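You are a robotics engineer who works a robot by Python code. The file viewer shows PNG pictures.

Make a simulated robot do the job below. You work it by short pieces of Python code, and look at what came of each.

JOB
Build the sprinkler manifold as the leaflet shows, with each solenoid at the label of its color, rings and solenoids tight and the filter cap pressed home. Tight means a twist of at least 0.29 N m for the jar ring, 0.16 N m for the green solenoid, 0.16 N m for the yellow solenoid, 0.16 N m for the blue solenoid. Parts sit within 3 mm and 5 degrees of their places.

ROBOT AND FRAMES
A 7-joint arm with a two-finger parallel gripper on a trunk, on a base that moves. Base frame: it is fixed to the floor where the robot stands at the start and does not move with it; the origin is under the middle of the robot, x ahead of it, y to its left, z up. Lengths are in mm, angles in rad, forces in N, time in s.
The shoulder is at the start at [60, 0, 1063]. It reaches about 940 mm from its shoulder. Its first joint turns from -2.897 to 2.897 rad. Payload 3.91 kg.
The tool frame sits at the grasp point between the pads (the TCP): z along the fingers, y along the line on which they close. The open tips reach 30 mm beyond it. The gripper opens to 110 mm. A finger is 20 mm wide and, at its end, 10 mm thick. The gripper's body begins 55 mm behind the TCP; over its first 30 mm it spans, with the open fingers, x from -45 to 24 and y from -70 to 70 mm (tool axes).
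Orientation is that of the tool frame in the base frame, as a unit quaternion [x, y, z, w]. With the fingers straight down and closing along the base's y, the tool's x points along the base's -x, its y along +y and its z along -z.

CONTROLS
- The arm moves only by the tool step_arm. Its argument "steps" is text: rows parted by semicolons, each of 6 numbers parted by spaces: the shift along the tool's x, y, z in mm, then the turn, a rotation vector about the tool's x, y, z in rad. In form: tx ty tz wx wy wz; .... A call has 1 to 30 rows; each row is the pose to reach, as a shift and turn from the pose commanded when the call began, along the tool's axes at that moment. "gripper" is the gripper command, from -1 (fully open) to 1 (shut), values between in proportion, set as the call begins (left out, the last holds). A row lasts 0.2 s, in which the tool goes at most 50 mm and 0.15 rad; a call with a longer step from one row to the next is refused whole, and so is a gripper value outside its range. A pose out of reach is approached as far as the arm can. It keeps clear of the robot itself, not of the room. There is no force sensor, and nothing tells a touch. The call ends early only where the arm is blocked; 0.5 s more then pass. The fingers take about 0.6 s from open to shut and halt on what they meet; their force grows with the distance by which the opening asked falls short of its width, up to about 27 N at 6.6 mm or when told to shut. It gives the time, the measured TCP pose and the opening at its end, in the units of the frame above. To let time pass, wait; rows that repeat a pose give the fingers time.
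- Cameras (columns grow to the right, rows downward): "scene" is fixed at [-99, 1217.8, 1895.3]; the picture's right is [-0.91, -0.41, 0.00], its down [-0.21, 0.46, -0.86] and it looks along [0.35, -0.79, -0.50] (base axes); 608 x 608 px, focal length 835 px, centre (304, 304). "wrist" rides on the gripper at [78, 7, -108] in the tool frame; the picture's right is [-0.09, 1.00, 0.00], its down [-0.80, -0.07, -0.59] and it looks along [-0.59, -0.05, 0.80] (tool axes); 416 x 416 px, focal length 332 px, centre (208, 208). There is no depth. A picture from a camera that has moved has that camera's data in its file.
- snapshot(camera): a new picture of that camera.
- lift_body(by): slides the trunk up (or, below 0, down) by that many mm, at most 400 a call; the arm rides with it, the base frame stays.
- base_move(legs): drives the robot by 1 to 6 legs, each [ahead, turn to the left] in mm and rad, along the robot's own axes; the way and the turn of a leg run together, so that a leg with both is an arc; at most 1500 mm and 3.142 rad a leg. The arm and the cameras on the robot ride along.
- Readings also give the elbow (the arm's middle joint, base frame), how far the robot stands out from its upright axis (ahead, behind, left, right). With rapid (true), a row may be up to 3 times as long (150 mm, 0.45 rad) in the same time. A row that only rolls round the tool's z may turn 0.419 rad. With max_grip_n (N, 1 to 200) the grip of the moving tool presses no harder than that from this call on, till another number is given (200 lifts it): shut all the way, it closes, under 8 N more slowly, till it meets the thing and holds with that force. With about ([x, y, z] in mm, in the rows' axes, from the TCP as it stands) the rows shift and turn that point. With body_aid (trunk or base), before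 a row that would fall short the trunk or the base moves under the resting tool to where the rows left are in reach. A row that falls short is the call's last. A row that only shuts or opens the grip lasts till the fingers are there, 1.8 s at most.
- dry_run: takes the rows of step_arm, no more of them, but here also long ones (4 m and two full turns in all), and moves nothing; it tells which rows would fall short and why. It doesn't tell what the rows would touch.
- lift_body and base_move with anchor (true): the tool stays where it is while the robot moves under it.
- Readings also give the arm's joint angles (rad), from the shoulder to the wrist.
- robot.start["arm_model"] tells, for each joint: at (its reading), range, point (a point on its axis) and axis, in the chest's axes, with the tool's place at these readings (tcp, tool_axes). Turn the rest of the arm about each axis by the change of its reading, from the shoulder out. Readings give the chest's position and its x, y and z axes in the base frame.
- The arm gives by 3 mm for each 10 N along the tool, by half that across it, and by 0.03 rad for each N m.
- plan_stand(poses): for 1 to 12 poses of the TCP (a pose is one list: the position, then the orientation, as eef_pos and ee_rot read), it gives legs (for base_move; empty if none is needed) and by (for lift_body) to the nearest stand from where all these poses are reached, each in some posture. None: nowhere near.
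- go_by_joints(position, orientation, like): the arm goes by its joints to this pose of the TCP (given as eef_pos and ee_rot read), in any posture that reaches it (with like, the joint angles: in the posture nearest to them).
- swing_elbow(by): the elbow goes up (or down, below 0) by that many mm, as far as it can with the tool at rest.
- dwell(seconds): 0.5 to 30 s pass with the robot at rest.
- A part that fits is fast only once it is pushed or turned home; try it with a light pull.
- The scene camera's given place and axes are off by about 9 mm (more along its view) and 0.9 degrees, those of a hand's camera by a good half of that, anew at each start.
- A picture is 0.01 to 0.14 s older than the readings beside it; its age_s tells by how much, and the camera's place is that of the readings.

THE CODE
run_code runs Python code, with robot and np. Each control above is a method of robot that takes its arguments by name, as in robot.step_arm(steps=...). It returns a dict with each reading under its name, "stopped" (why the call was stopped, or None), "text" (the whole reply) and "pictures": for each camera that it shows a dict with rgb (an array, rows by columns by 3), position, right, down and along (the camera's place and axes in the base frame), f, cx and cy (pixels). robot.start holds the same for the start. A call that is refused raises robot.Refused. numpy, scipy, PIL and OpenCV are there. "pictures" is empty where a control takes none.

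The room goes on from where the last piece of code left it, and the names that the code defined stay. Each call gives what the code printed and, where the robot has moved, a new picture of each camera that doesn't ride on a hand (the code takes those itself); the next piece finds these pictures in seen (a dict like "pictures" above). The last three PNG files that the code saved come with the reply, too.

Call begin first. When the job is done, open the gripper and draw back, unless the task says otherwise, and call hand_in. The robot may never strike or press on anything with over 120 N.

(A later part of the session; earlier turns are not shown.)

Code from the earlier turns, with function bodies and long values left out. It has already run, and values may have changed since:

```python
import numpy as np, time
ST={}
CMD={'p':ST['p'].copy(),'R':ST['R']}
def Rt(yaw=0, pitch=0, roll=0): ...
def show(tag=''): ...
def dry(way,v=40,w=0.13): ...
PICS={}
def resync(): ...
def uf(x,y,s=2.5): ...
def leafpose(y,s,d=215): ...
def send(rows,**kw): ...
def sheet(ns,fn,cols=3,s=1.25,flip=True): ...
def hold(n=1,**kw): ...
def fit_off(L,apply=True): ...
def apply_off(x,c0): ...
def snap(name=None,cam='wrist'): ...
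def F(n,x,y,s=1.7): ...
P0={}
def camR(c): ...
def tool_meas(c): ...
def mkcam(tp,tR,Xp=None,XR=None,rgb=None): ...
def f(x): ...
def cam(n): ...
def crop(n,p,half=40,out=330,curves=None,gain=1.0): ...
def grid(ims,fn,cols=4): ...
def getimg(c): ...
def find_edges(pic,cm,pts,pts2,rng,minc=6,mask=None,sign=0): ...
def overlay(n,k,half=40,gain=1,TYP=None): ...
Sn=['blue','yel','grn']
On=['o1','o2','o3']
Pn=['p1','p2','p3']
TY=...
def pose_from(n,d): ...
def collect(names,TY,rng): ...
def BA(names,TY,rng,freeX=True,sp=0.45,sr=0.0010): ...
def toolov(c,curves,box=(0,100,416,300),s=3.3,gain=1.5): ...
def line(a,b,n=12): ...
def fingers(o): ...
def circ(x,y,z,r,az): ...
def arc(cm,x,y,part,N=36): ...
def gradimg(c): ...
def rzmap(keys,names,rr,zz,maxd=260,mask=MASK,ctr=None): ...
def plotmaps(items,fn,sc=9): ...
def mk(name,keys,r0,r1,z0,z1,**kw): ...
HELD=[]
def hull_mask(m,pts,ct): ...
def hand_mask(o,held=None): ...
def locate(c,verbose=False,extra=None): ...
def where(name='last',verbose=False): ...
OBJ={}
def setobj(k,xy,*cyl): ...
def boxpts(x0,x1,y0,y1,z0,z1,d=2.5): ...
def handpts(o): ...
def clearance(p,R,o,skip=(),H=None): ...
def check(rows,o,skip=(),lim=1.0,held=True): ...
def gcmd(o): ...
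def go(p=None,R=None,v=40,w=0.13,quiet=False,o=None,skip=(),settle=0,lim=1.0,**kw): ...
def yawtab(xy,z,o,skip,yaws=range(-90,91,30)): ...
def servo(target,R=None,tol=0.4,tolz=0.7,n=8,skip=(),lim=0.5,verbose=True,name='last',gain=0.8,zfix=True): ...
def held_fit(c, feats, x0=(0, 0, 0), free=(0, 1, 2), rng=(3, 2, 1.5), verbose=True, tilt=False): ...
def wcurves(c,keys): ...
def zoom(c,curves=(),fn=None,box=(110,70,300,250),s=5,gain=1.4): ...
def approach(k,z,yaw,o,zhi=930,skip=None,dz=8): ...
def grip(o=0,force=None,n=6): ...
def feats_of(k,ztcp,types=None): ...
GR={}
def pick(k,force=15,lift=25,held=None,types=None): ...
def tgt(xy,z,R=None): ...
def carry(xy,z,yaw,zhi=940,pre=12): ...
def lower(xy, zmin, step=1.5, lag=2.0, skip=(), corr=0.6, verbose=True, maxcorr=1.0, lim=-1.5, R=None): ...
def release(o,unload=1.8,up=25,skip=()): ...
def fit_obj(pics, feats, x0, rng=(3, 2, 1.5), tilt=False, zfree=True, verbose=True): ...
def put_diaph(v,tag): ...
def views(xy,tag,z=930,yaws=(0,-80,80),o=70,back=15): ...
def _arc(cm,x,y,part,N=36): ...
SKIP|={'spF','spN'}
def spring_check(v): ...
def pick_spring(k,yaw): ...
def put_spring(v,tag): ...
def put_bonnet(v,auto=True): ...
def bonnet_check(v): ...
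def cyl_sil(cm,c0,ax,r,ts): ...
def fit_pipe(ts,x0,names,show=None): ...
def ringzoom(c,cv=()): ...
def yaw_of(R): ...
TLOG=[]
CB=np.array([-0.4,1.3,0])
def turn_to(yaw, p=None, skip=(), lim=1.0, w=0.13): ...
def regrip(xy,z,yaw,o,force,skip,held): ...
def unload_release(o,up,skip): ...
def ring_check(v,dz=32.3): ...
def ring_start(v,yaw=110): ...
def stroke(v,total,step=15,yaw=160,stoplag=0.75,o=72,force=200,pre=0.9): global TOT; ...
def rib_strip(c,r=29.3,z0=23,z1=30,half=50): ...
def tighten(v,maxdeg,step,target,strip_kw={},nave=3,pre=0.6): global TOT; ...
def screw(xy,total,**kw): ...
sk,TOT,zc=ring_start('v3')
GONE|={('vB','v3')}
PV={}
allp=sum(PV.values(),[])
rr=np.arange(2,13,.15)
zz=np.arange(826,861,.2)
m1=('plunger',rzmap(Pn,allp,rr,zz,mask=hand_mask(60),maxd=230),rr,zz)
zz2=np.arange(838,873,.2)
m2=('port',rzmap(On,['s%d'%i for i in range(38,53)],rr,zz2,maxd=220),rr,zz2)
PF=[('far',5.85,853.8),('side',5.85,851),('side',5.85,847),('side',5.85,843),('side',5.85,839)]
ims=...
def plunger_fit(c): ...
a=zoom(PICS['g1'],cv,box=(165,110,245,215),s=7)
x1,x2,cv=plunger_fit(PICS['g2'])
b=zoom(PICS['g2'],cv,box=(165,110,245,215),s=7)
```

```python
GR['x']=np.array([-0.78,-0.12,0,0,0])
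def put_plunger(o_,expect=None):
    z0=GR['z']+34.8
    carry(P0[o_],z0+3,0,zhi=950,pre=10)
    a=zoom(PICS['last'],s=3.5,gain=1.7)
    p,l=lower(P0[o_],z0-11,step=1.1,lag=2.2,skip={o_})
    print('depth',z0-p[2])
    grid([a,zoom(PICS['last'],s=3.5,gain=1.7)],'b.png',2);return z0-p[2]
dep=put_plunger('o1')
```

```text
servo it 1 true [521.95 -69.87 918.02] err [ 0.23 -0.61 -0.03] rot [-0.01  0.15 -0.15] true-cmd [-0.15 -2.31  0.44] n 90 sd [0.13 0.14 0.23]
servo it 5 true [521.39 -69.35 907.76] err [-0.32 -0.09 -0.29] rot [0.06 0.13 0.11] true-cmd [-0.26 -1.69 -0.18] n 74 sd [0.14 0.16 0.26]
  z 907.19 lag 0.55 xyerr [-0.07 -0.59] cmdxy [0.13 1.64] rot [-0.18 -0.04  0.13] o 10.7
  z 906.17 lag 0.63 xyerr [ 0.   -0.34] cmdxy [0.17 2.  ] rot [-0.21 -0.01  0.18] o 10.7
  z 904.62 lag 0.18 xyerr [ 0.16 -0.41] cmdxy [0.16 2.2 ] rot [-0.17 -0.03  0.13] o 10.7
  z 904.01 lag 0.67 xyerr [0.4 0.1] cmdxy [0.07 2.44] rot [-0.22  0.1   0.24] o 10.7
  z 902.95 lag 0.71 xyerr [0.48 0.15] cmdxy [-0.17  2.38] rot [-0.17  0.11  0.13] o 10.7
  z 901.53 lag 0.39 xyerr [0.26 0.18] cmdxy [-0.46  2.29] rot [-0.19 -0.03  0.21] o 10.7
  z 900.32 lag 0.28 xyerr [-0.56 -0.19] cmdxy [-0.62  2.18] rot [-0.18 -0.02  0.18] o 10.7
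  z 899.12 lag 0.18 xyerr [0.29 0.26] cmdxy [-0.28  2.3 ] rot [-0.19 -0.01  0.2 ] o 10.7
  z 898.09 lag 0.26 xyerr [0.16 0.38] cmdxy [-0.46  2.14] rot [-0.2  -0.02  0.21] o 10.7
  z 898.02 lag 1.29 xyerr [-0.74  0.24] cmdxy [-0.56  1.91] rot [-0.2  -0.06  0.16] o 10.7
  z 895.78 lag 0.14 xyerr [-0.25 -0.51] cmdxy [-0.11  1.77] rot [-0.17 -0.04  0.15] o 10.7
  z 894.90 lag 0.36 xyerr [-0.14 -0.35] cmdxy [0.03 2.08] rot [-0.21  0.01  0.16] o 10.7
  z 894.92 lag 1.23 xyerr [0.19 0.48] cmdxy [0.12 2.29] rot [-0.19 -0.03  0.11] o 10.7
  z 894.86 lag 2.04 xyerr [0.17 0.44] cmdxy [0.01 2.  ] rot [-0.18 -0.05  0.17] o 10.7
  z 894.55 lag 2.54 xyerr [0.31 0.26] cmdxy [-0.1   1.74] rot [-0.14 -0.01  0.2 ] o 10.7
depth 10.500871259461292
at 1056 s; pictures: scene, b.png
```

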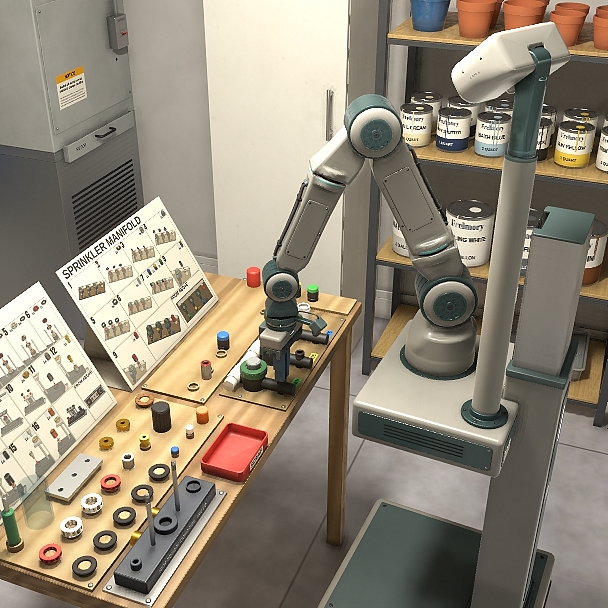

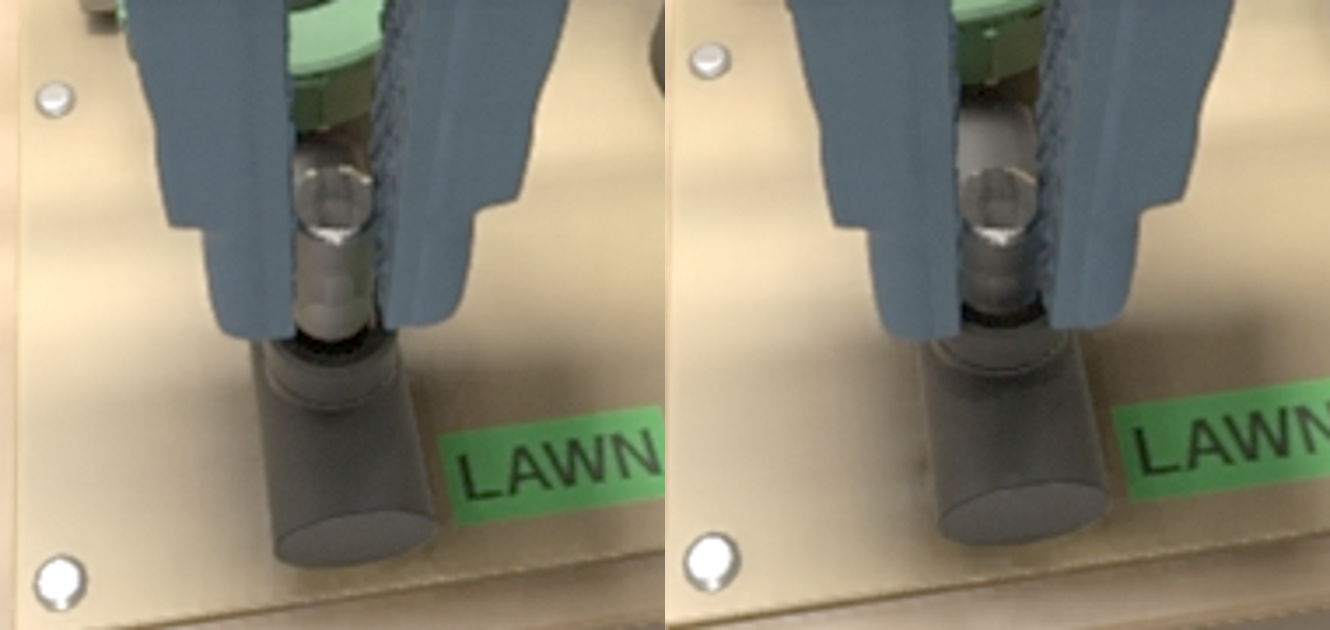

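```python
release(22,unload=2.2,up=35);setobj('Pl1',P0['o1'],(6,881));GONE|={('ooutF','o1')}
PLG={}
def plunger_check(o_):
    n_=views(P0[o_],o_+'i',935,yaws=(0,75),o=60,back=0)
    x,cf=fit_obj([PICS[n] for n in n_],[('all',4.6,880)],P0[o_],rng=(2.5,1.5,1.0));PLG[o_]=x
    return [crop(n,np.r_[P0[o_][:2],868],40,450,cf(PICS[n]),1.6) for n in n_]
grid(plunger_check('o1'),'b.png',2)
approach('p2',871,70,24,zhi=940)
pick('p2',15,held=[(6.3,828,856)]);setobj('wp2',P0['p2'],(11,834.5))
x1,x2,cv=plunger_fit(PICS['g1']);zoom(PICS['g1'],cv,'c.png',box=(165,110,245,215),s=6)
```

```text
released, opening 21.9
obj xy [522.62 -70.21] shift [ 0.13 -0.83  1.41] tilt [-0. -0.] sd [0.12 0.1  0.24] [0.06 0.06] n 68 med 0.30
servo it 2 true [ 702.87 -381.53  894.64] err [0.25 0.12 0.64] rot [-0.    0.08 -0.05] true-cmd [ 0.45 -2.26  1.52] n 92 sd [0.08 0.07 0.2 ]
servo it 0 true [ 703.28 -381.5   879.23] err [0.66 0.15 0.23] rot [-0.02  0.18 -0.04] true-cmd [ 0.86 -2.24  1.11] n 88 sd [0.08 0.08 0.2 ]
cl 4.9 p2 t=1069.5 p [ 703.7 -381.5  870.8] e [ 1.28 -2.23  0.68] rot [-0.02  0.12 -0.01] open 23.7 q [ 0.42  0.68  0.15  1.84 -0.16  0.64 -1.41]
servo it 1 true [ 703.04 -381.63  871.49] err [0.42 0.02 0.49] rot [-0.01  0.07 -0.03] true-cmd [ 1.01 -2.43  1.62] n 83 sd [0.07 0.07 0.2 ]
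opening 11.0
grasp at [ 702.26 -381.8   872.11] off [-0.26 -0.29 -0.  ]
held shift [-0.12  0.07  0.  ] tilt [0. 0.] sd [0.08 0.16 0.05] n [31] med 0.14
cl 14.5 pipe t=1073.9 p [ 702.  -381.   895.1] e [-0.02 -1.8   0.23] rot [-0.02  0.12  0.08] open 11.0 q [ 0.43  0.63  0.16  1.84 -0.15  0.69 -1.42]
held shift [-0.1  -0.05  0.  ] tilt [0. 0.] sd [0.07 0.13 0.05] n [29] med 0.09
held shift [-0.1  -0.05  0.  ] tilt [0. 0.] sd [0.07 0.13 0.05] n [29] med 0.10
held shift [0.1  0.01 0.  ] tilt [ 0. -0.] sd [0.11 0.05 0.05] n [17] med 0.23
at 1074 s; pictures: scene, b.png, a.png, c.png
```

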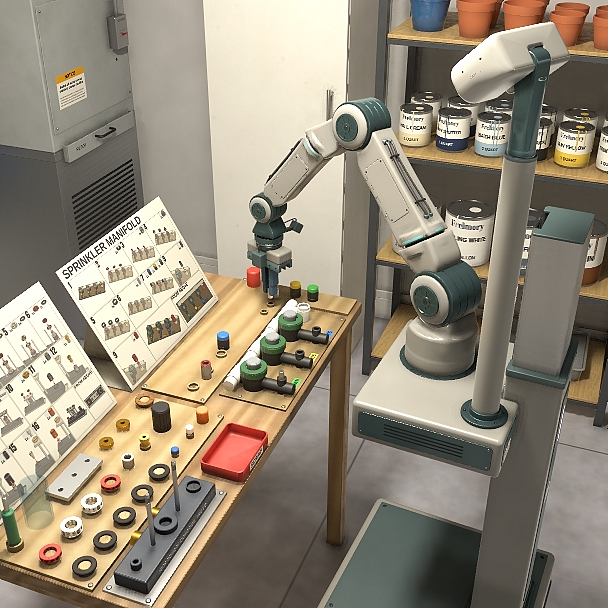

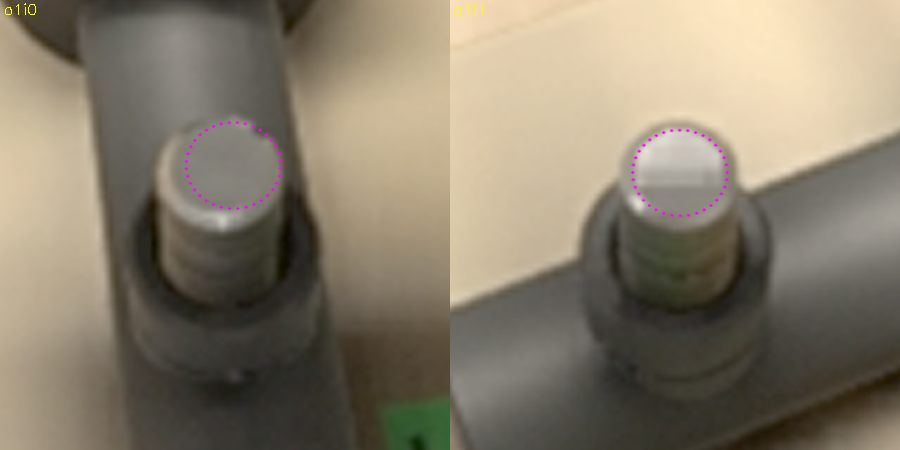

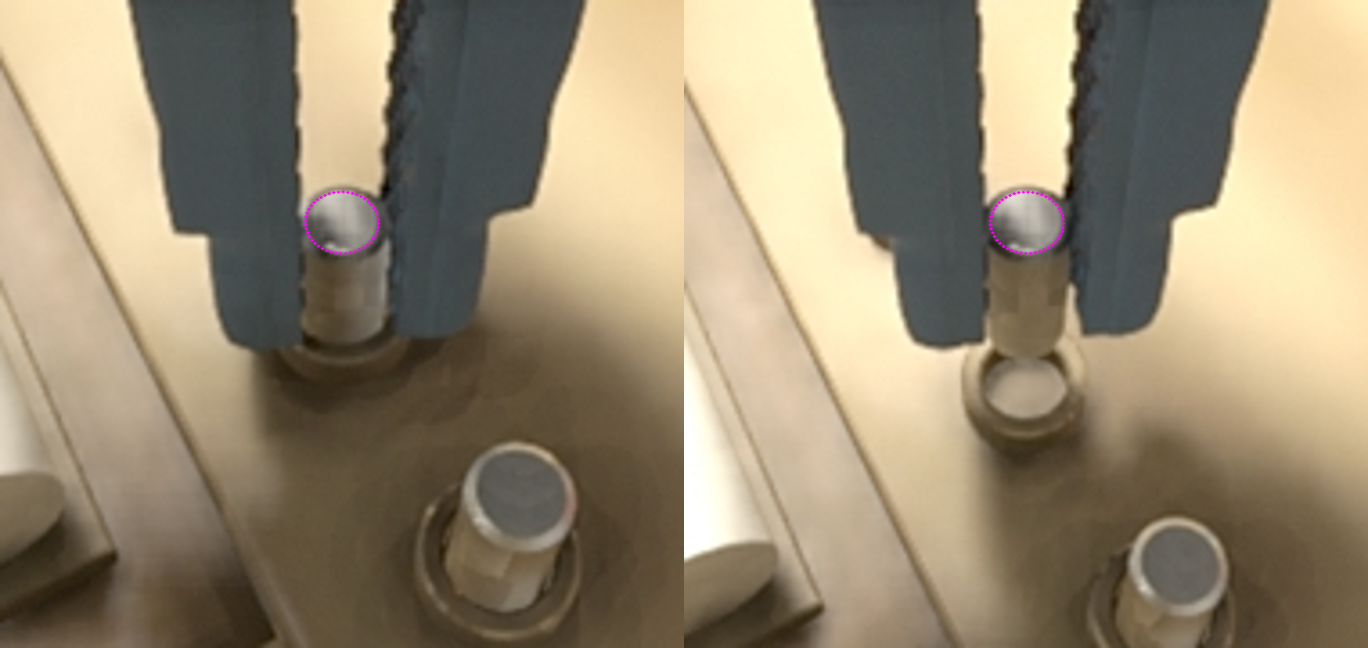

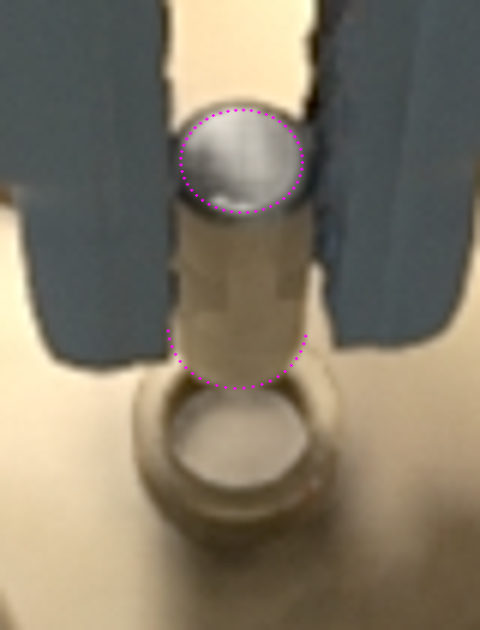

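```python
GR['x']=np.array([-0.05,-0.1,0,0,0])
def put_plunger(o_):
    z0=GR['z']+34.8
    carry(P0[o_],z0+3,0,zhi=950,pre=10)
    a=zoom(PICS['last'],s=3.5,gain=1.7)
    p,l=lower(P0[o_],z0-11.5,step=1.1,lag=2.2,skip={o_})
    print('depth',z0-p[2])
    grid([a,zoom(PICS['last'],s=3.5,gain=1.7)],'b.png',2)
    if z0-p[2]>9.2:
        release(22,unload=2.0,up=35);setobj('Pl'+o_[1],P0[o_],(6,881));GONE.add(('ooutF',o_));return True
ok=put_plunger('o2')
if ok:
    approach('p3',871,65,24,zhi=940)
    pick('p3',15,held=[(6.3,828,856)]);setobj('wp3',P0['p3'],(11,834.5))
    x1,x2,cv=plunger_fit(PICS['g1']);zoom(PICS['g1'],cv,'c.png',box=(165,110,245,215),s=6)
```

```text
servo it 1 true [ 528.32 -173.95  919.61] err [ 0.4   0.1  -0.29] rot [0.01 0.1  0.12] true-cmd [-0.23 -2.78 -0.28] n 148 sd [0.08 0.09 0.11]
servo it 0 true [ 527.8  -173.99  910.01] err [-0.12  0.06  0.1 ] rot [0.03 0.1  0.09] true-cmd [-0.74 -2.82  0.11] n 124 sd [0.09 0.09 0.12]
  z 908.79 lag -0.11 xyerr [ 0.09 -0.08] cmdxy [0.69 2.84] rot [0.1  0.09 0.09] o 11.0
  z 908.54 lag 0.74 xyerr [0.13 0.01] cmdxy [0.64 2.89] rot [0.1  0.09 0.09] o 11.0
  z 907.07 lag 0.37 xyerr [0.23 0.23] cmdxy [0.56 2.88] rot [0.05 0.12 0.09] o 11.0
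  z 905.95 lag 0.35 xyerr [0.2  0.27] cmdxy [0.42 2.74] rot [0.01 0.11 0.08] o 11.0
  z 904.57 lag 0.07 xyerr [0.25 0.26] cmdxy [0.3  2.58] rot [0.04 0.11 0.12] o 11.0
  z 903.53 lag 0.14 xyerr [0.15 0.31] cmdxy [0.15 2.42] rot [0.04 0.11 0.08] o 11.0
  z 902.21 lag -0.09 xyerr [ 0.33 -0.38] cmdxy [0.06 2.24] rot [0.01 0.09 0.1 ] o 11.0
  z 901.08 lag -0.11 xyerr [0.05 0.43] cmdxy [-0.13  2.47] rot [0.01 0.13 0.04] o 11.0
  z 900.92 lag 0.82 xyerr [ 0.34 -0.39] cmdxy [-0.16  2.21] rot [0.03 0.07 0.09] o 11.0
  z 899.31 lag 0.31 xyerr [ 0.41 -0.21] cmdxy [-0.37  2.44] rot [0.06 0.1  0.1 ] o 11.0
  z 898.10 lag 0.20 xyerr [ 0.46 -0.14] cmdxy [-0.61  2.57] rot [0.08 0.11 0.1 ] o 11.0
  z 897.09 lag 0.30 xyerr [-0.52  0.33] cmdxy [-0.89  2.65] rot [-0.02  0.09  0.08] o 11.0
  z 896.26 lag 0.56 xyerr [-0.01  0.27] cmdxy [-0.57  2.45] rot [0.06 0.13 0.08] o 11.0
  z 896.24 lag 1.40 xyerr [-0.05  0.26] cmdxy [-0.57  2.29] rot [0.07 0.1  0.08] o 11.0
  z 896.23 lag 2.22 xyerr [-0.27  0.41] cmdxy [-0.54  2.13] rot [-0.04 -0.11  0.07] o 11.0
depth 10.677901173207374
released, opening 21.9
servo it 2 true [ 704.29 -421.5   894.17] err [-0.31  0.17  0.17] rot [ 0.02 -0.26 -0.12] true-cmd [-0.39 -3.34  1.06] n 106 sd [0.07 0.08 0.15]
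servo it 1 true [ 705.04 -421.19  879.1 ] err [0.44 0.48 0.1 ] rot [ 0.06 -0.26 -0.09] true-cmd [ 0.67 -2.56  1.  ] n 99 sd [0.06 0.07 0.14]
cl 4.5 p3 t=1100.1 p [ 705.2 -421.8  870.6] e [ 0.83 -3.17  0.51] rot [-0.12 -0.19 -0.24] open 24.0 q [ 0.49  0.7   0.15  1.79 -0.16  0.66 -1.4 ]
servo it 0 true [ 704.51 -421.52  870.62] err [-0.09  0.15 -0.38] rot [ 0.02 -0.24 -0.12] true-cmd [ 0.14 -2.89  0.52] n 86 sd [0.06 0.08 0.14]
opening 10.7
grasp at [ 704.04 -421.63  870.65] off [-0.19 -0.52  0.  ]
held shift [ 0.07 -0.    0.  ] tilt [-0.  0.] sd [0.08 0.15 0.05] n [30] med 0.12
cl 20.4 wp2 t=1103.9 p [ 703.6 -421.1  897. ] e [-0.77 -2.47  1.91] rot [-0.25  0.01  0.02] open 10.7 q [ 0.5   0.65  0.17  1.78 -0.15  0.72 -1.41]
held shift [ 0.12 -0.04  0.  ] tilt [-0.  0.] sd [0.07 0.12 0.05] n [30] med 0.09
held shift [ 0.12 -0.04  0.  ] tilt [-0.  0.] sd [0.07 0.12 0.05] n [30] med 0.09
held shift [0.22 0.01 0.  ] tilt [ 0. -0.] sd [0.11 0.05 0.05] n [14] med 0.16
at 1104 s; pictures: scene, b.png, a.png, c.png
```

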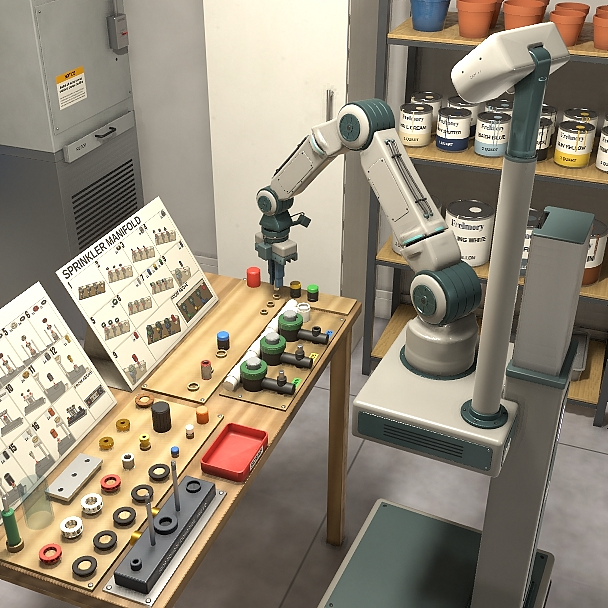

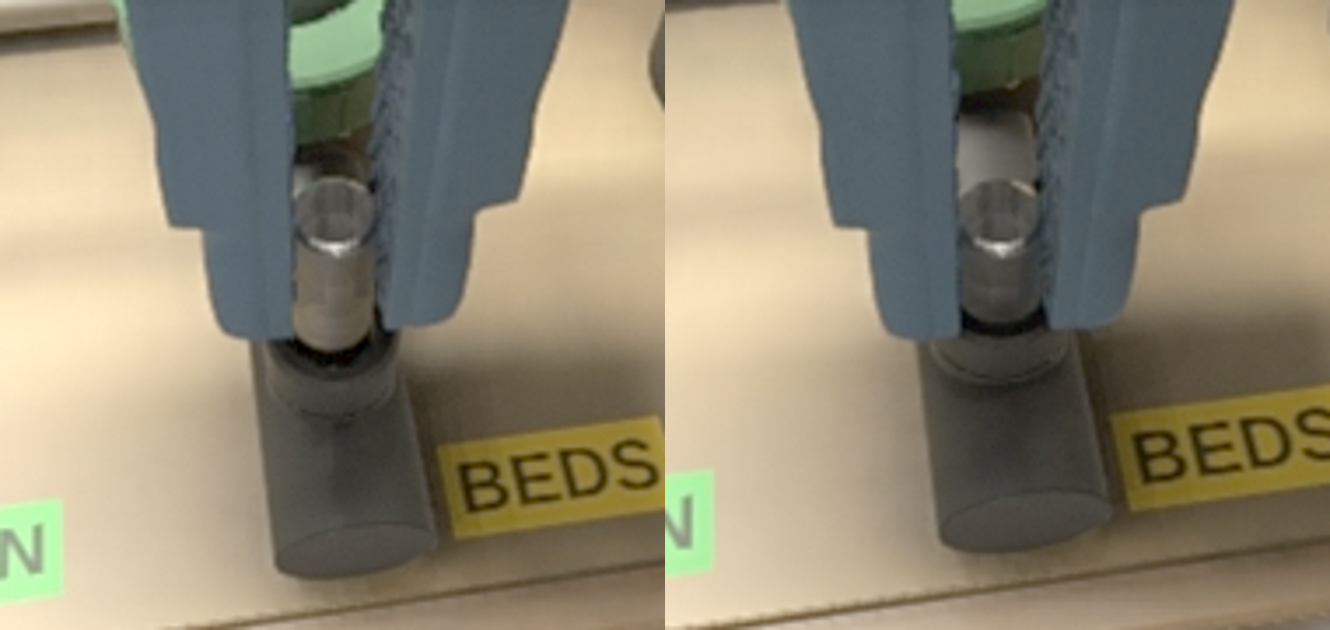

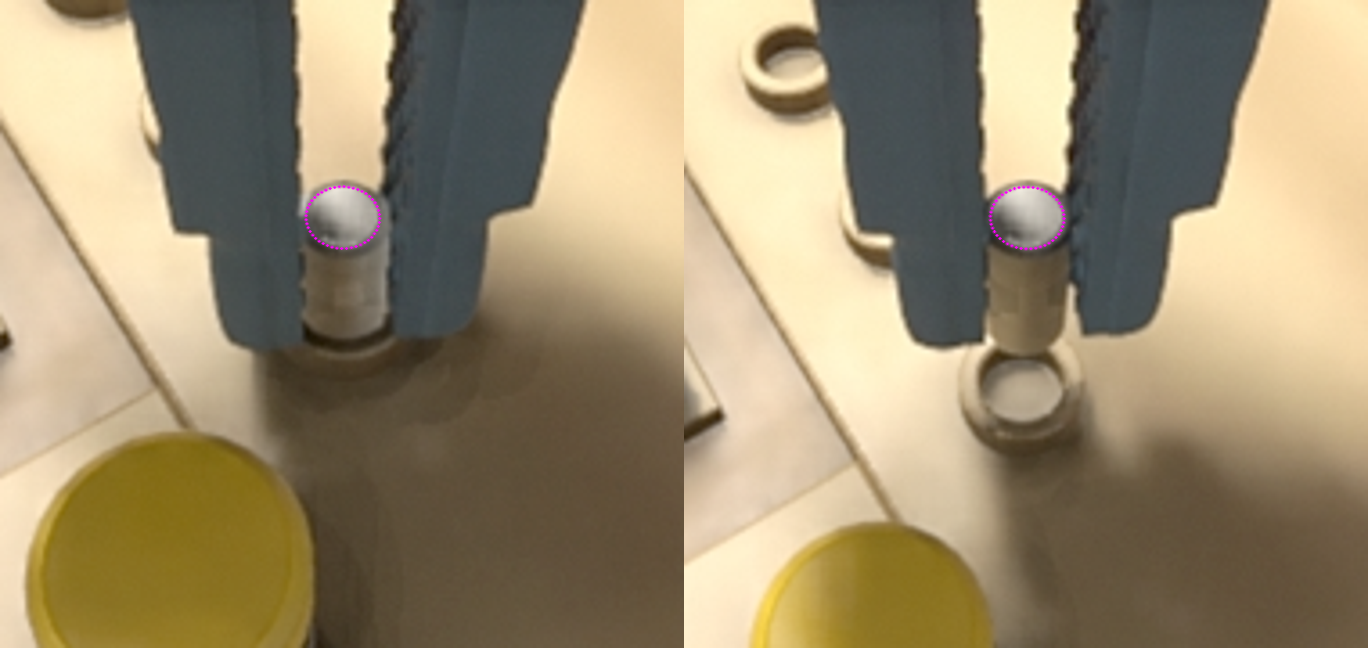

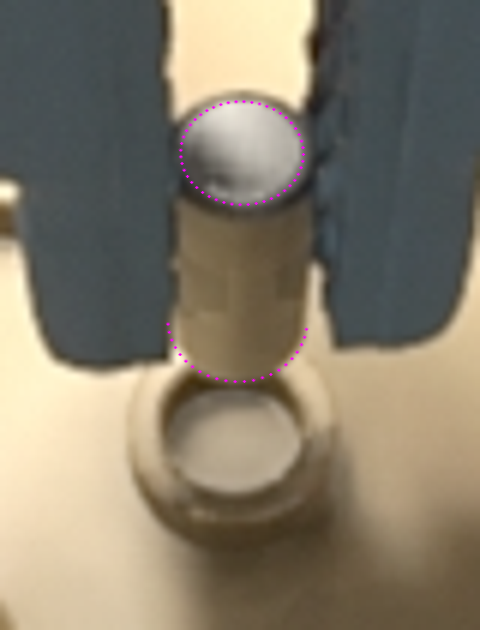

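```python
CMD['p']=CMD['p']+[0,-2.6,0.6]   # relabel: my command frame had drifted from the measured one
GR['x']=np.array([0.12,-0.1,0,0,0])
ok=put_plunger('o3')
if ok: grid(plunger_check('o3')+plunger_check('o2'),'c.png',2)
```

```text
servo it 1 true [ 533.33 -279.24  918.8 ] err [-0.05 -0.32  0.35] rot [-0.25 -0.11 -0.24] true-cmd [0.65 0.34 0.44] n 120 sd [0.09 0.09 0.11]
servo it 3 true [ 533.56 -278.61  908.23] err [ 0.18  0.31 -0.22] rot [-0.24 -0.02  0.2 ] true-cmd [ 0.29  0.95 -0.14] n 97 sd [0.09 0.09 0.12]
  z 908.06 lag 0.90 xyerr [-0.63 -0.61] cmdxy [-0.18 -0.81] rot [0.06 0.12 0.18] o 10.7
  z 906.45 lag 0.39 xyerr [-0.52 -0.44] cmdxy [ 0.19 -0.44] rot [0.08 0.09 0.22] o 10.7
  z 905.03 lag 0.07 xyerr [-0.33 -0.5 ] cmdxy [ 0.51 -0.18] rot [0.11 0.08 0.21] o 10.7
  z 903.49 lag -0.37 xyerr [0.3  0.06] cmdxy [0.71 0.12] rot [0.07 0.19 0.2 ] o 10.7
  z 902.42 lag -0.34 xyerr [ 0.26 -0.02] cmdxy [0.53 0.09] rot [0.07 0.18 0.2 ] o 10.7
  z 902.39 lag 0.73 xyerr [0.18 0.01] cmdxy [0.37 0.1 ] rot [0.07 0.1  0.2 ] o 10.7
  z 901.15 lag 0.59 xyerr [0.18 0.15] cmdxy [0.26 0.09] rot [0.05 0.12 0.22] o 10.7
  z 900.04 lag 0.57 xyerr [0.13 0.18] cmdxy [ 0.15 -0.  ] rot [0.07 0.12 0.2 ] o 10.7
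  z 898.94 lag 0.57 xyerr [0.07 0.18] cmdxy [ 0.07 -0.11] rot [0.06 0.11 0.18] o 10.7
  z 897.34 lag 0.07 xyerr [0.13 0.21] cmdxy [ 0.03 -0.22] rot [0.07 0.13 0.19] o 10.7
  z 896.13 lag -0.03 xyerr [ 0.15 -0.49] cmdxy [-0.05 -0.35] rot [0.08 0.11 0.28] o 10.7
  z 895.44 lag 0.38 xyerr [0.11 0.21] cmdxy [-0.13 -0.05] rot [0.05 0.09 0.2 ] o 10.7
  z 895.35 lag 1.39 xyerr [0.05 0.27] cmdxy [-0.2  -0.18] rot [0.05 0.02 0.21] o 10.7
  z 895.36 lag 2.50 xyerr [0.04 0.26] cmdxy [-0.23 -0.34] rot [0.05 0.01 0.21] o 10.7
depth 10.083613728209002
released, opening 21.8
obj xy [ 533.63 -278.92] shift [0.38 0.1  0.05] tilt [ 0. -0.] sd [0.09 0.08 0.2 ] [0.06 0.06] n 88 med 0.25
obj xy [ 527.54 -174.26] shift [-0.43 -0.11 -0.14] tilt [-0.  0.] sd [0.09 0.07 0.19] [0.06 0.06] n 91 med 0.21
at 1130 s; pictures: scene, b.png, c.png
```

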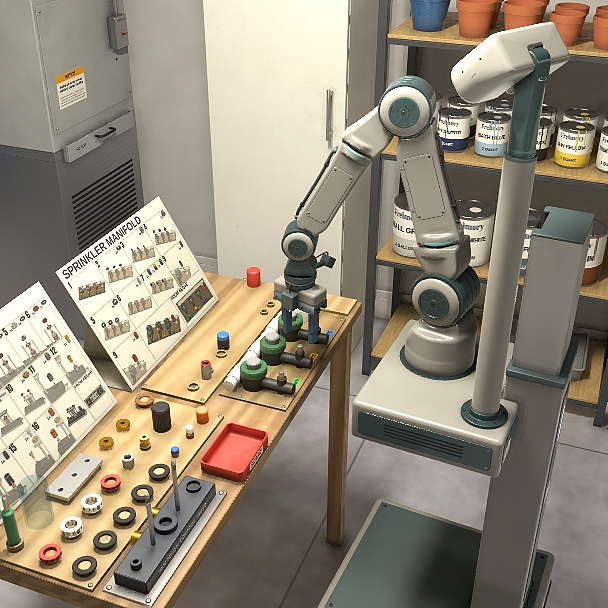

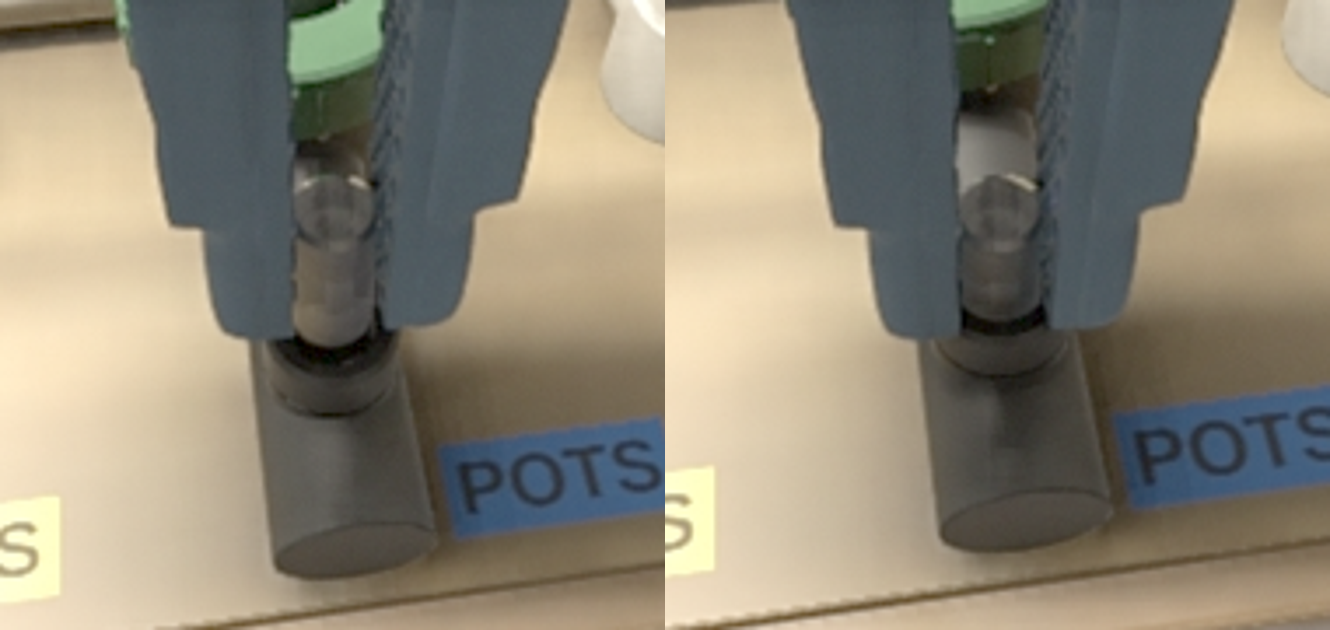

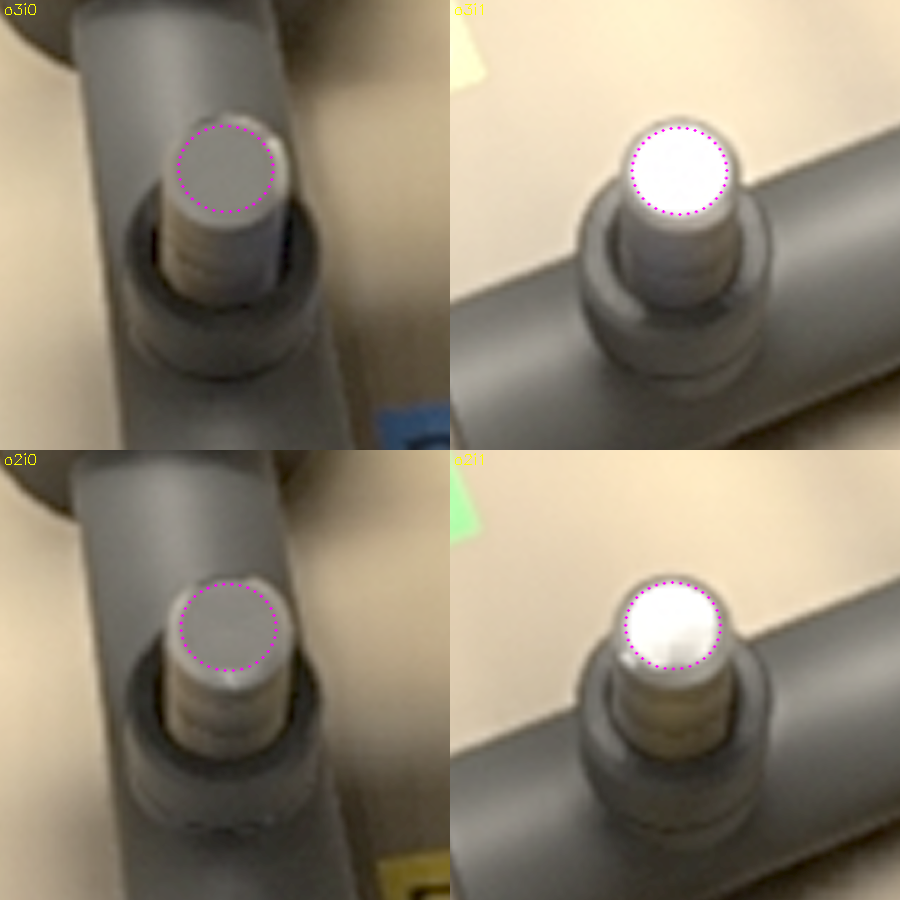

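```python
for k in ('wd2','wd3'): OBJ.pop(k,None)
for k in Sn: print(k,yawtab(P0[k],877,40,{k},range(-90,91,15)))
print('turning room',[round(float(min(clearance(np.r_[P0['o3'][:2],z],Rt(y),o,{'o3','Pl3'})[0] for y in range(-180,180,15))),1) for z,o in((905,37),(902,37),(900,37),(902,27))])
approach('blue',877,0,40,zhi=945)
pick('blue',200,held=[(14.5,828,865)])
```

```text
blue -90:14wr2 -75:18wr2 -60:17wr2 -45:13wr2 -30:12wr2 -15:12wr2 0:12wr2 15:12wr2 30:12wr2 45:12wr2 60:12wr2 75:12wr2 90:14wr2
yel -90:-3grn -75:-3grn -60:-2grn -45:8grn -30:14wp3 -15:13pipe 0:9pipe 15:9pipe 30:8pipe 45:9grn 60:-1grn 75:-3grn 90:-3grn
grn -90:-3yel -75:-3yel -60:-2yel -45:8yel -30:12pipe -15:12pipe 0:13pipe 15:19board 30:17yel 45:9yel 60:-1yel 75:-3yel 90:-3yel
turning room [2.5, 1.5, 1.5, 6.2]
servo it 0 true [ 717.74 -165.31  900.61] err [0.03 0.42 0.61] rot [-0.13  0.2   0.02] true-cmd [0.03 0.42 0.61] n 33 sd [0.19 0.11 0.34]
servo it 3 true [ 717.18 -166.09  885.02] err [-0.53 -0.36  0.02] rot [ 0.1  -0.26  0.12] true-cmd [-0.93  0.77  0.28] n 33 sd [0.19 0.1  0.3 ]
cl 4.7 blue t=1137.7 p [ 717.3 -166.4  877. ] e [-0.81  0.46  0.26] rot [ 0.01 -0.16  0.23] open 40.0 q [-0.12  0.64  0.01  1.88 -0.01  0.62  0.13]
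servo it 0 true [ 717.47 -166.    876.62] err [-0.24 -0.27 -0.38] rot [ 0.08 -0.22  0.04] true-cmd [-0.65  0.86 -0.12] n 33 sd [0.18 0.1  0.28]
opening 27.1
grasp at [ 717.62 -165.82  876.31] off [-0.09  0.09  0.  ]
held shift [ 0.01 -0.13  0.01] tilt [ 0.   -0.01] sd [0.07 0.1  0.05] n [20, 24] med 0.13
cl 22.8 wr2 t=1141.3 p [ 716.7 -167.   901.3] e [-1.41 -0.14 -0.44] rot [ 0.01 -0.16 -0.22] open 27.1 q [-0.12  0.59  0.01  1.87 -0.01  0.67  0.13]
held shift [ 0.04 -0.11 -0.01] tilt [-0.    0.01] sd [0.08 0.1  0.05] n [20, 12] med 0.10
at 1141 s; pictures: scene, a.png
```

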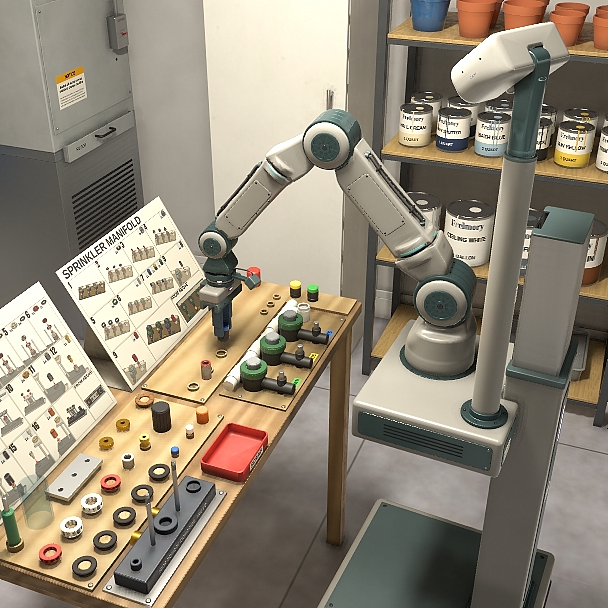

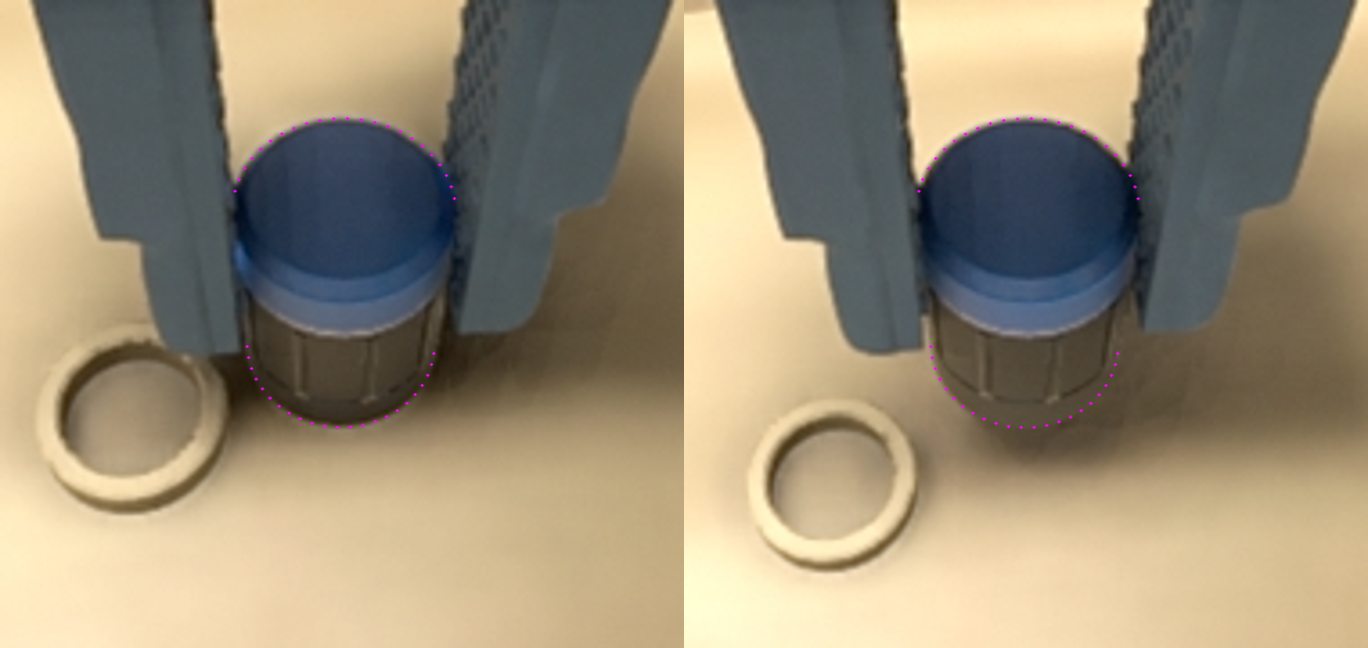

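```python
GR['x']=np.array([0.03,-0.1,0,0,0])
def solzoom(c): return zoom(c,box=(100,50,310,250),s=3.2,gain=1.6)
def sol_down(o_,yaw=100):
    global sk
    i=o_[1];sk={o_,'Pl'+i,'Sol'+i};dz=GR['z']-876.3
    carry(P0[o_],932+dz,yaw,zhi=962,pre=10);a=solzoom(PICS['last'])
    GONE.add(('oinN',o_))
    p,l=lower(P0[o_],914+dz,step=2,lag=2.2,skip=sk);assert l<2.2
    p,l=lower(P0[o_],900+dz,step=1.2,lag=2.2,skip=sk)
    print('bottom at',p[2]-GR['z']+828.3)
    grid([a,solzoom(PICS['last'])],'a.png',2);return p[2]-GR['z']+828.3
zb=sol_down('o3')
```

```text
servo it 1 true [ 533.44 -278.73  941.62] err [ 0.28  0.28 -0.39] rot [-0.23  0.04  0.06] true-cmd [-1.22 -0.2  -0.4 ] n 86 sd [0.1  0.12 0.18]
servo it 1 true [ 533.41 -279.12  931.44] err [ 0.26 -0.11 -0.57] rot [ 0.29  0.29 -0.04] true-cmd [-0.11  0.19 -1.01] n 68 sd [0.1  0.11 0.17]
  z 929.74 lag 0.09 xyerr [-0.08  0.1 ] cmdxy [ 0.2  -0.23] rot [-0.    0.19 -0.11] o 27.1
  z 928.11 lag 0.46 xyerr [0.23 0.08] cmdxy [ 0.25 -0.29] rot [-0.02  0.23 -0.1 ] o 27.1
  z 926.37 lag 0.72 xyerr [0.2  0.03] cmdxy [ 0.11 -0.34] rot [ 0.01  0.23 -0.07] o 27.1
  z 924.34 lag 0.69 xyerr [0.15 0.23] cmdxy [-0.01 -0.36] rot [-0.02  0.08 -0.13] o 27.1
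  z 922.04 lag 0.39 xyerr [-0.52 -0.24] cmdxy [-0.1  -0.49] rot [-0.04  0.11 -0.13] o 27.1
  z 920.20 lag 0.55 xyerr [0.49 0.44] cmdxy [ 0.21 -0.35] rot [-0.03  0.27 -0.11] o 27.1
  z 918.78 lag 1.13 xyerr [ 0.03 -0.97] cmdxy [-0.08 -0.62] rot [ 0.    0.23 -0.12] o 27.1
  z 915.99 lag 0.34 xyerr [-0.24  0.03] cmdxy [-0.09 -0.04] rot [ 0.01  0.21 -0.07] o 27.1
  z 914.81 lag 1.14 xyerr [-0.38  0.14] cmdxy [ 0.05 -0.05] rot [-0.04  0.13 -0.05] o 27.1
  z 914.67 lag 1.80 xyerr [ 0.33 -0.94] cmdxy [ 0.28 -0.14] rot [ 0.01  0.23 -0.07] o 27.1
  z 913.19 lag 0.98 xyerr [-0.23  0.14] cmdxy [0.08 0.43] rot [-0.01  0.13 -0.17] o 27.1
  z 911.58 lag -0.39 xyerr [0.23 0.2 ] cmdxy [0.22 0.34] rot [-0.01  0.23 -0.12] o 27.1
  z 910.63 lag -0.14 xyerr [0.29 0.26] cmdxy [0.09 0.22] rot [-0.02  0.21 -0.15] o 27.1
  z 909.63 lag 0.06 xyerr [-0.34 -0.29] cmdxy [-0.09  0.06] rot [ 0.02  0.11 -0.14] o 27.1
  z 909.24 lag 0.86 xyerr [-0.33 -0.24] cmdxy [0.12 0.23] rot [ 0.01  0.12 -0.15] o 27.1
  z 908.40 lag 1.23 xyerr [ 0.03 -0.28] cmdxy [0.31 0.38] rot [-0.05  0.1  -0.08] o 27.1
  z 908.33 lag 2.36 xyerr [ 0.04 -0.24] cmdxy [0.3  0.55] rot [-0.06  0.1  -0.13] o 26.8
bottom at 860.3224530234927
at 1159 s; pictures: scene, a.png
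```

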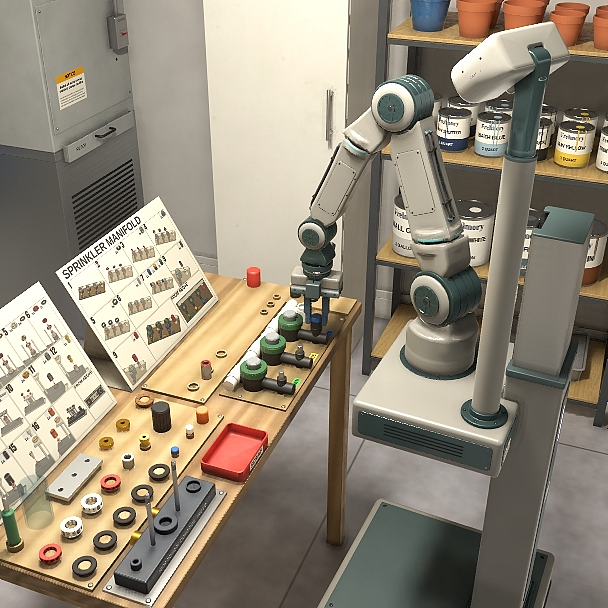

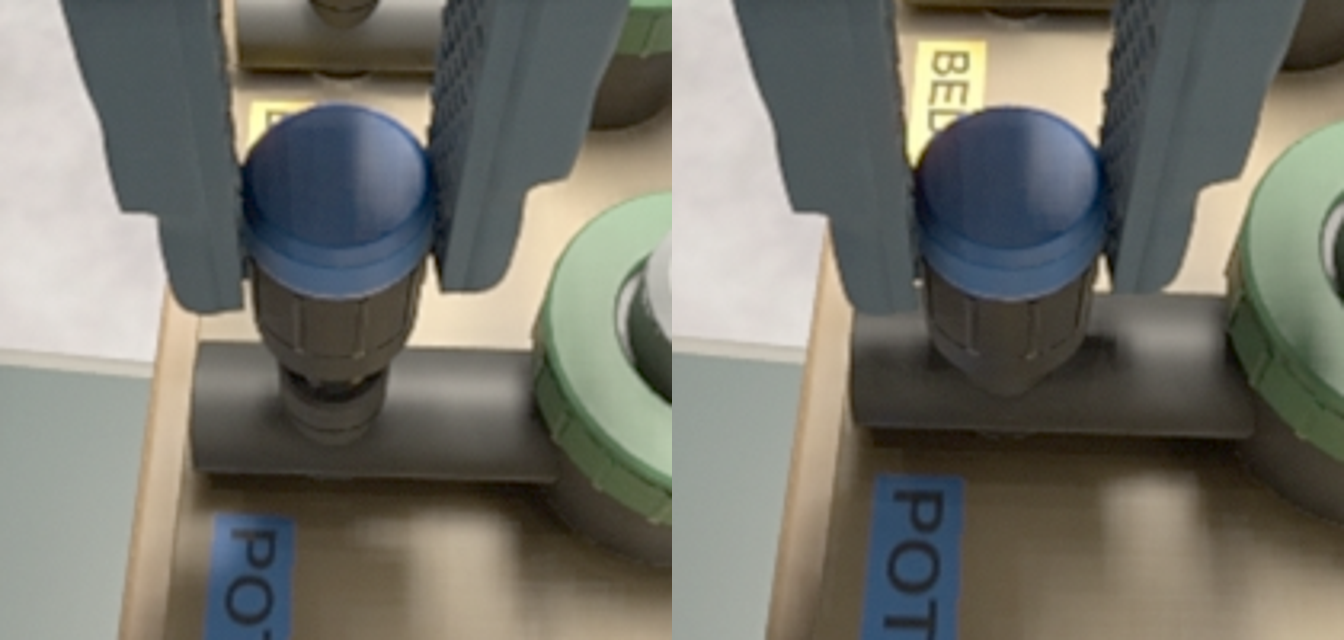

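```python
CB0=np.array([0.1,0.0])
def regrip(xy,z,yaw,o,force,skip,held):
    hold(4,gripper=gcmd(o));assert ST['open']>o-2
    turn_to(yaw,np.r_[xy[:2]+CB[:2],z],skip=skip,lim=0.5)
    servo(np.r_[xy[:2],z],Rt(yaw),tol=0.45,tolz=0.8,skip=skip,lim=0,gain=0.6)
    grip(0,force,7);p,R=where('g0');GR['x']=np.array([R.inv().apply(np.r_[xy[:2],p[2]]-p)[0],0,0,0,0]);GR['z']=p[2];print('regrip at',p,GR['x'][0])
    CB[:2]=np.clip(CMD['p'][:2]-p[:2],-1.2,1.2)*0.3+CB0*0.7
def stroke(v,total,step=15,yaw=160,stoplag=0.75,o=72,force=200,pre=0.9,dz=0):
    global TOT
    p,_=where();CB[:2]=CB0
    go(np.r_[P0[v][:2]+CB[:2],p[2]],Rt(yaw_of(CMD['R'])),quiet=True,skip=sk,lim=0)
    regrip(P0[v],p[2]+dz,yaw,o,force,sk,None);TLOG.clear()
    if total<=0: return
    why,d=screw(P0[v],total,step=step,skip=sk,pre=pre,stoplag=stoplag,verbose=False);TOT+=d
    print('z',np.array([t[1][2] for t in TLOG]).round(1));print('lag',np.array([t[2][2] for t in TLOG]));print('total',TOT)
    return why
def unload_release(o,up,skip):
    p,Rm=where();y=yaw_of(Rm)
    go(np.r_[p[:2]+CB0,p[2]],Rt(y-0.2),quiet=True,settle=1,skip=skip,lim=-1)
    hold(4,gripper=gcmd(o));HELD[:]=[];assert ST['open']>o-2
    go(CMD['p']+[0,0,up],v=8,quiet=True,skip=skip,settle=1,lim=0)
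CB[:2]=CB0;a=solzoom(PICS['last']);TLOG.clear()
why,TOT=screw(P0['o3'],270,step=10,skip=sk,pre=1.8,stoplag=0.6)
grid([a,solzoom(PICS['last'])],'a.png',2)
```

```text
turn 10 yaw 90.1 z 908.24 pre 2.0 twistlag 0.05 tilt [0.06 0.02] xy [ 0.04 -0.36] cmd [0.29 0.62] o 26.8 q7 -1.61 n 54
  turn 20 yaw 80.3 z 908.19 pre 1.9 twistlag 0.23 tilt [0.   0.03] xy [ 0.03 -0.27] cmd [0.28 0.73] o 26.8 q7 -1.47 n 51
  turn 30 yaw 70.1 z 908.09 pre 1.7 twistlag 0.01 tilt [-0.06  0.  ] xy [-0.03 -0.13] cmd [0.27 0.81] o 26.8 q7 -1.32 n 44
  turn 40 yaw 60.4 z 908.26 pre 1.9 twistlag 0.31 tilt [-0.08  0.06] xy [-0.17 -0.11] cmd [0.28 0.85] o 26.8 q7 -1.17 n 42
  turn 50 yaw 50.1 z 908.28 pre 1.9 twistlag 0.02 tilt [-0.13 -0.01] xy [-0.24  0.01] cmd [0.33 0.88] o 26.8 q7 -1.02 n 74
  turn 60 yaw 40.3 z 908.22 pre 1.8 twistlag 0.23 tilt [-0.15  0.05] xy [-0.19  0.05] cmd [0.4  0.88] o 26.8 q7 -0.87 n 88
  turn 70 yaw 30.0 z 908.08 pre 1.7 twistlag -0.07 tilt [-0.09  0.11] xy [-0.16 -0.01] cmd [0.46 0.86] o 26.8 q7 -0.72 n 89
  turn 80 yaw 20.3 z 907.99 pre 1.6 twistlag 0.24 tilt [-0.03  0.07] xy [-0.22 -0.06] cmd [0.51 0.87] o 26.8 q7 -0.58 n 102
  turn 90 yaw 10.2 z 907.95 pre 1.7 twistlag 0.08 tilt [-0.02  0.07] xy [-0.21  0.03] cmd [0.58 0.88] o 26.8 q7 -0.43 n 95
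  turn 100 yaw 0.3 z 907.92 pre 1.7 twistlag 0.18 tilt [-0.06  0.11] xy [-0.16  0.11] cmd [0.64 0.87] o 26.8 q7 -0.28 n 91
  turn 110 yaw -9.8 z 907.92 pre 1.8 twistlag 0.08 tilt [0.03 0.13] xy [-0.18  0.01] cmd [0.69 0.84] o 27.0 q7 -0.13 n 92
  turn 120 yaw -19.7 z 907.88 pre 1.7 twistlag 0.26 tilt [-0.    0.15] xy [-0.18  0.11] cmd [0.74 0.84] o 27.0 q7 0.02 n 81
  turn 130 yaw -29.8 z 907.62 pre 1.5 twistlag 0.12 tilt [-0.02  0.21] xy [-0.03  0.35] cmd [0.79 0.8 ] o 27.0 q7 0.17 n 74
  turn 140 yaw -39.7 z 907.29 pre 1.3 twistlag 0.25 tilt [-0.01  0.26] xy [0.07 0.36] cmd [0.8 0.7] o 27.0 q7 0.28 n 36
  turn 150 yaw -49.8 z 907.35 pre 1.6 twistlag 0.12 tilt [0.03 0.16] xy [0.01 0.27] cmd [0.78 0.59] o 27.0 q7 0.42 n 43
  turn 160 yaw -59.8 z 907.52 pre 1.9 twistlag 0.15 tilt [0.08 0.1 ] xy [0.01 0.23] cmd [0.78 0.51] o 27.0 q7 0.57 n 39
  turn 170 yaw -70.0 z 907.50 pre 1.8 twistlag -0.08 tilt [0.08 0.09] xy [0.   0.28] cmd [0.77 0.44] o 26.8 q7 0.71 n 41
  turn 180 yaw -80.0 z 907.20 pre 1.5 twistlag -0.08 tilt [0.05 0.12] xy [0.16 0.18] cmd [0.77 0.36] o 26.9 q7 0.86 n 40
  turn 190 yaw -90.0 z 907.23 pre 1.7 twistlag -0.07 tilt [0.06 0.04] xy [0.03 0.18] cmd [0.73 0.3 ] o 26.9 q7 1.00 n 45
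  turn 200 yaw -100.0 z 907.30 pre 1.8 twistlag -0.07 tilt [0.03 0.06] xy [0.18 0.28] cmd [0.72 0.25] o 26.9 q7 1.14 n 52
  turn 210 yaw -109.6 z 907.35 pre 1.9 twistlag 0.31 tilt [0.  0.1] xy [0.27 0.34] cmd [0.66 0.17] o 26.9 q7 1.28 n 78
  turn 220 yaw -119.9 z 907.11 pre 1.6 twistlag 0.02 tilt [0.04 0.06] xy [-0.05  0.15] cmd [0.58 0.06] o 26.9 q7 1.42 n 81
  turn 230 yaw -129.7 z 907.16 pre 1.7 twistlag 0.24 tilt [-0.04 -0.01] xy [0.17 0.31] cmd [0.6  0.02] o 26.9 q7 1.56 n 68
  turn 240 yaw -139.8 z 907.03 pre 1.6 twistlag 0.16 tilt [-0.06  0.1 ] xy [0.27 0.29] cmd [ 0.55 -0.07] o 26.9 q7 1.70 n 63
  turn 250 yaw -149.8 z 907.06 pre 1.7 twistlag 0.13 tilt [-0.05  0.06] xy [0.17 0.19] cmd [ 0.47 -0.16] o 26.9 q7 1.83 n 56
  turn 260 yaw -159.6 z 907.13 pre 1.8 twistlag 0.31 tilt [-0.05 -0.01] xy [0.21 0.16] cmd [ 0.41 -0.21] o 26.9 q7 1.97 n 64
  turn 270 yaw -169.7 z 907.23 pre 1.9 twistlag 0.25 tilt [-0.   -0.09] xy [ 0.15 -0.04] cmd [ 0.35 -0.26] o 26.9 q7 2.10 n 90
stop: total turned 270
at 1179 s; pictures: scene, a.png
```

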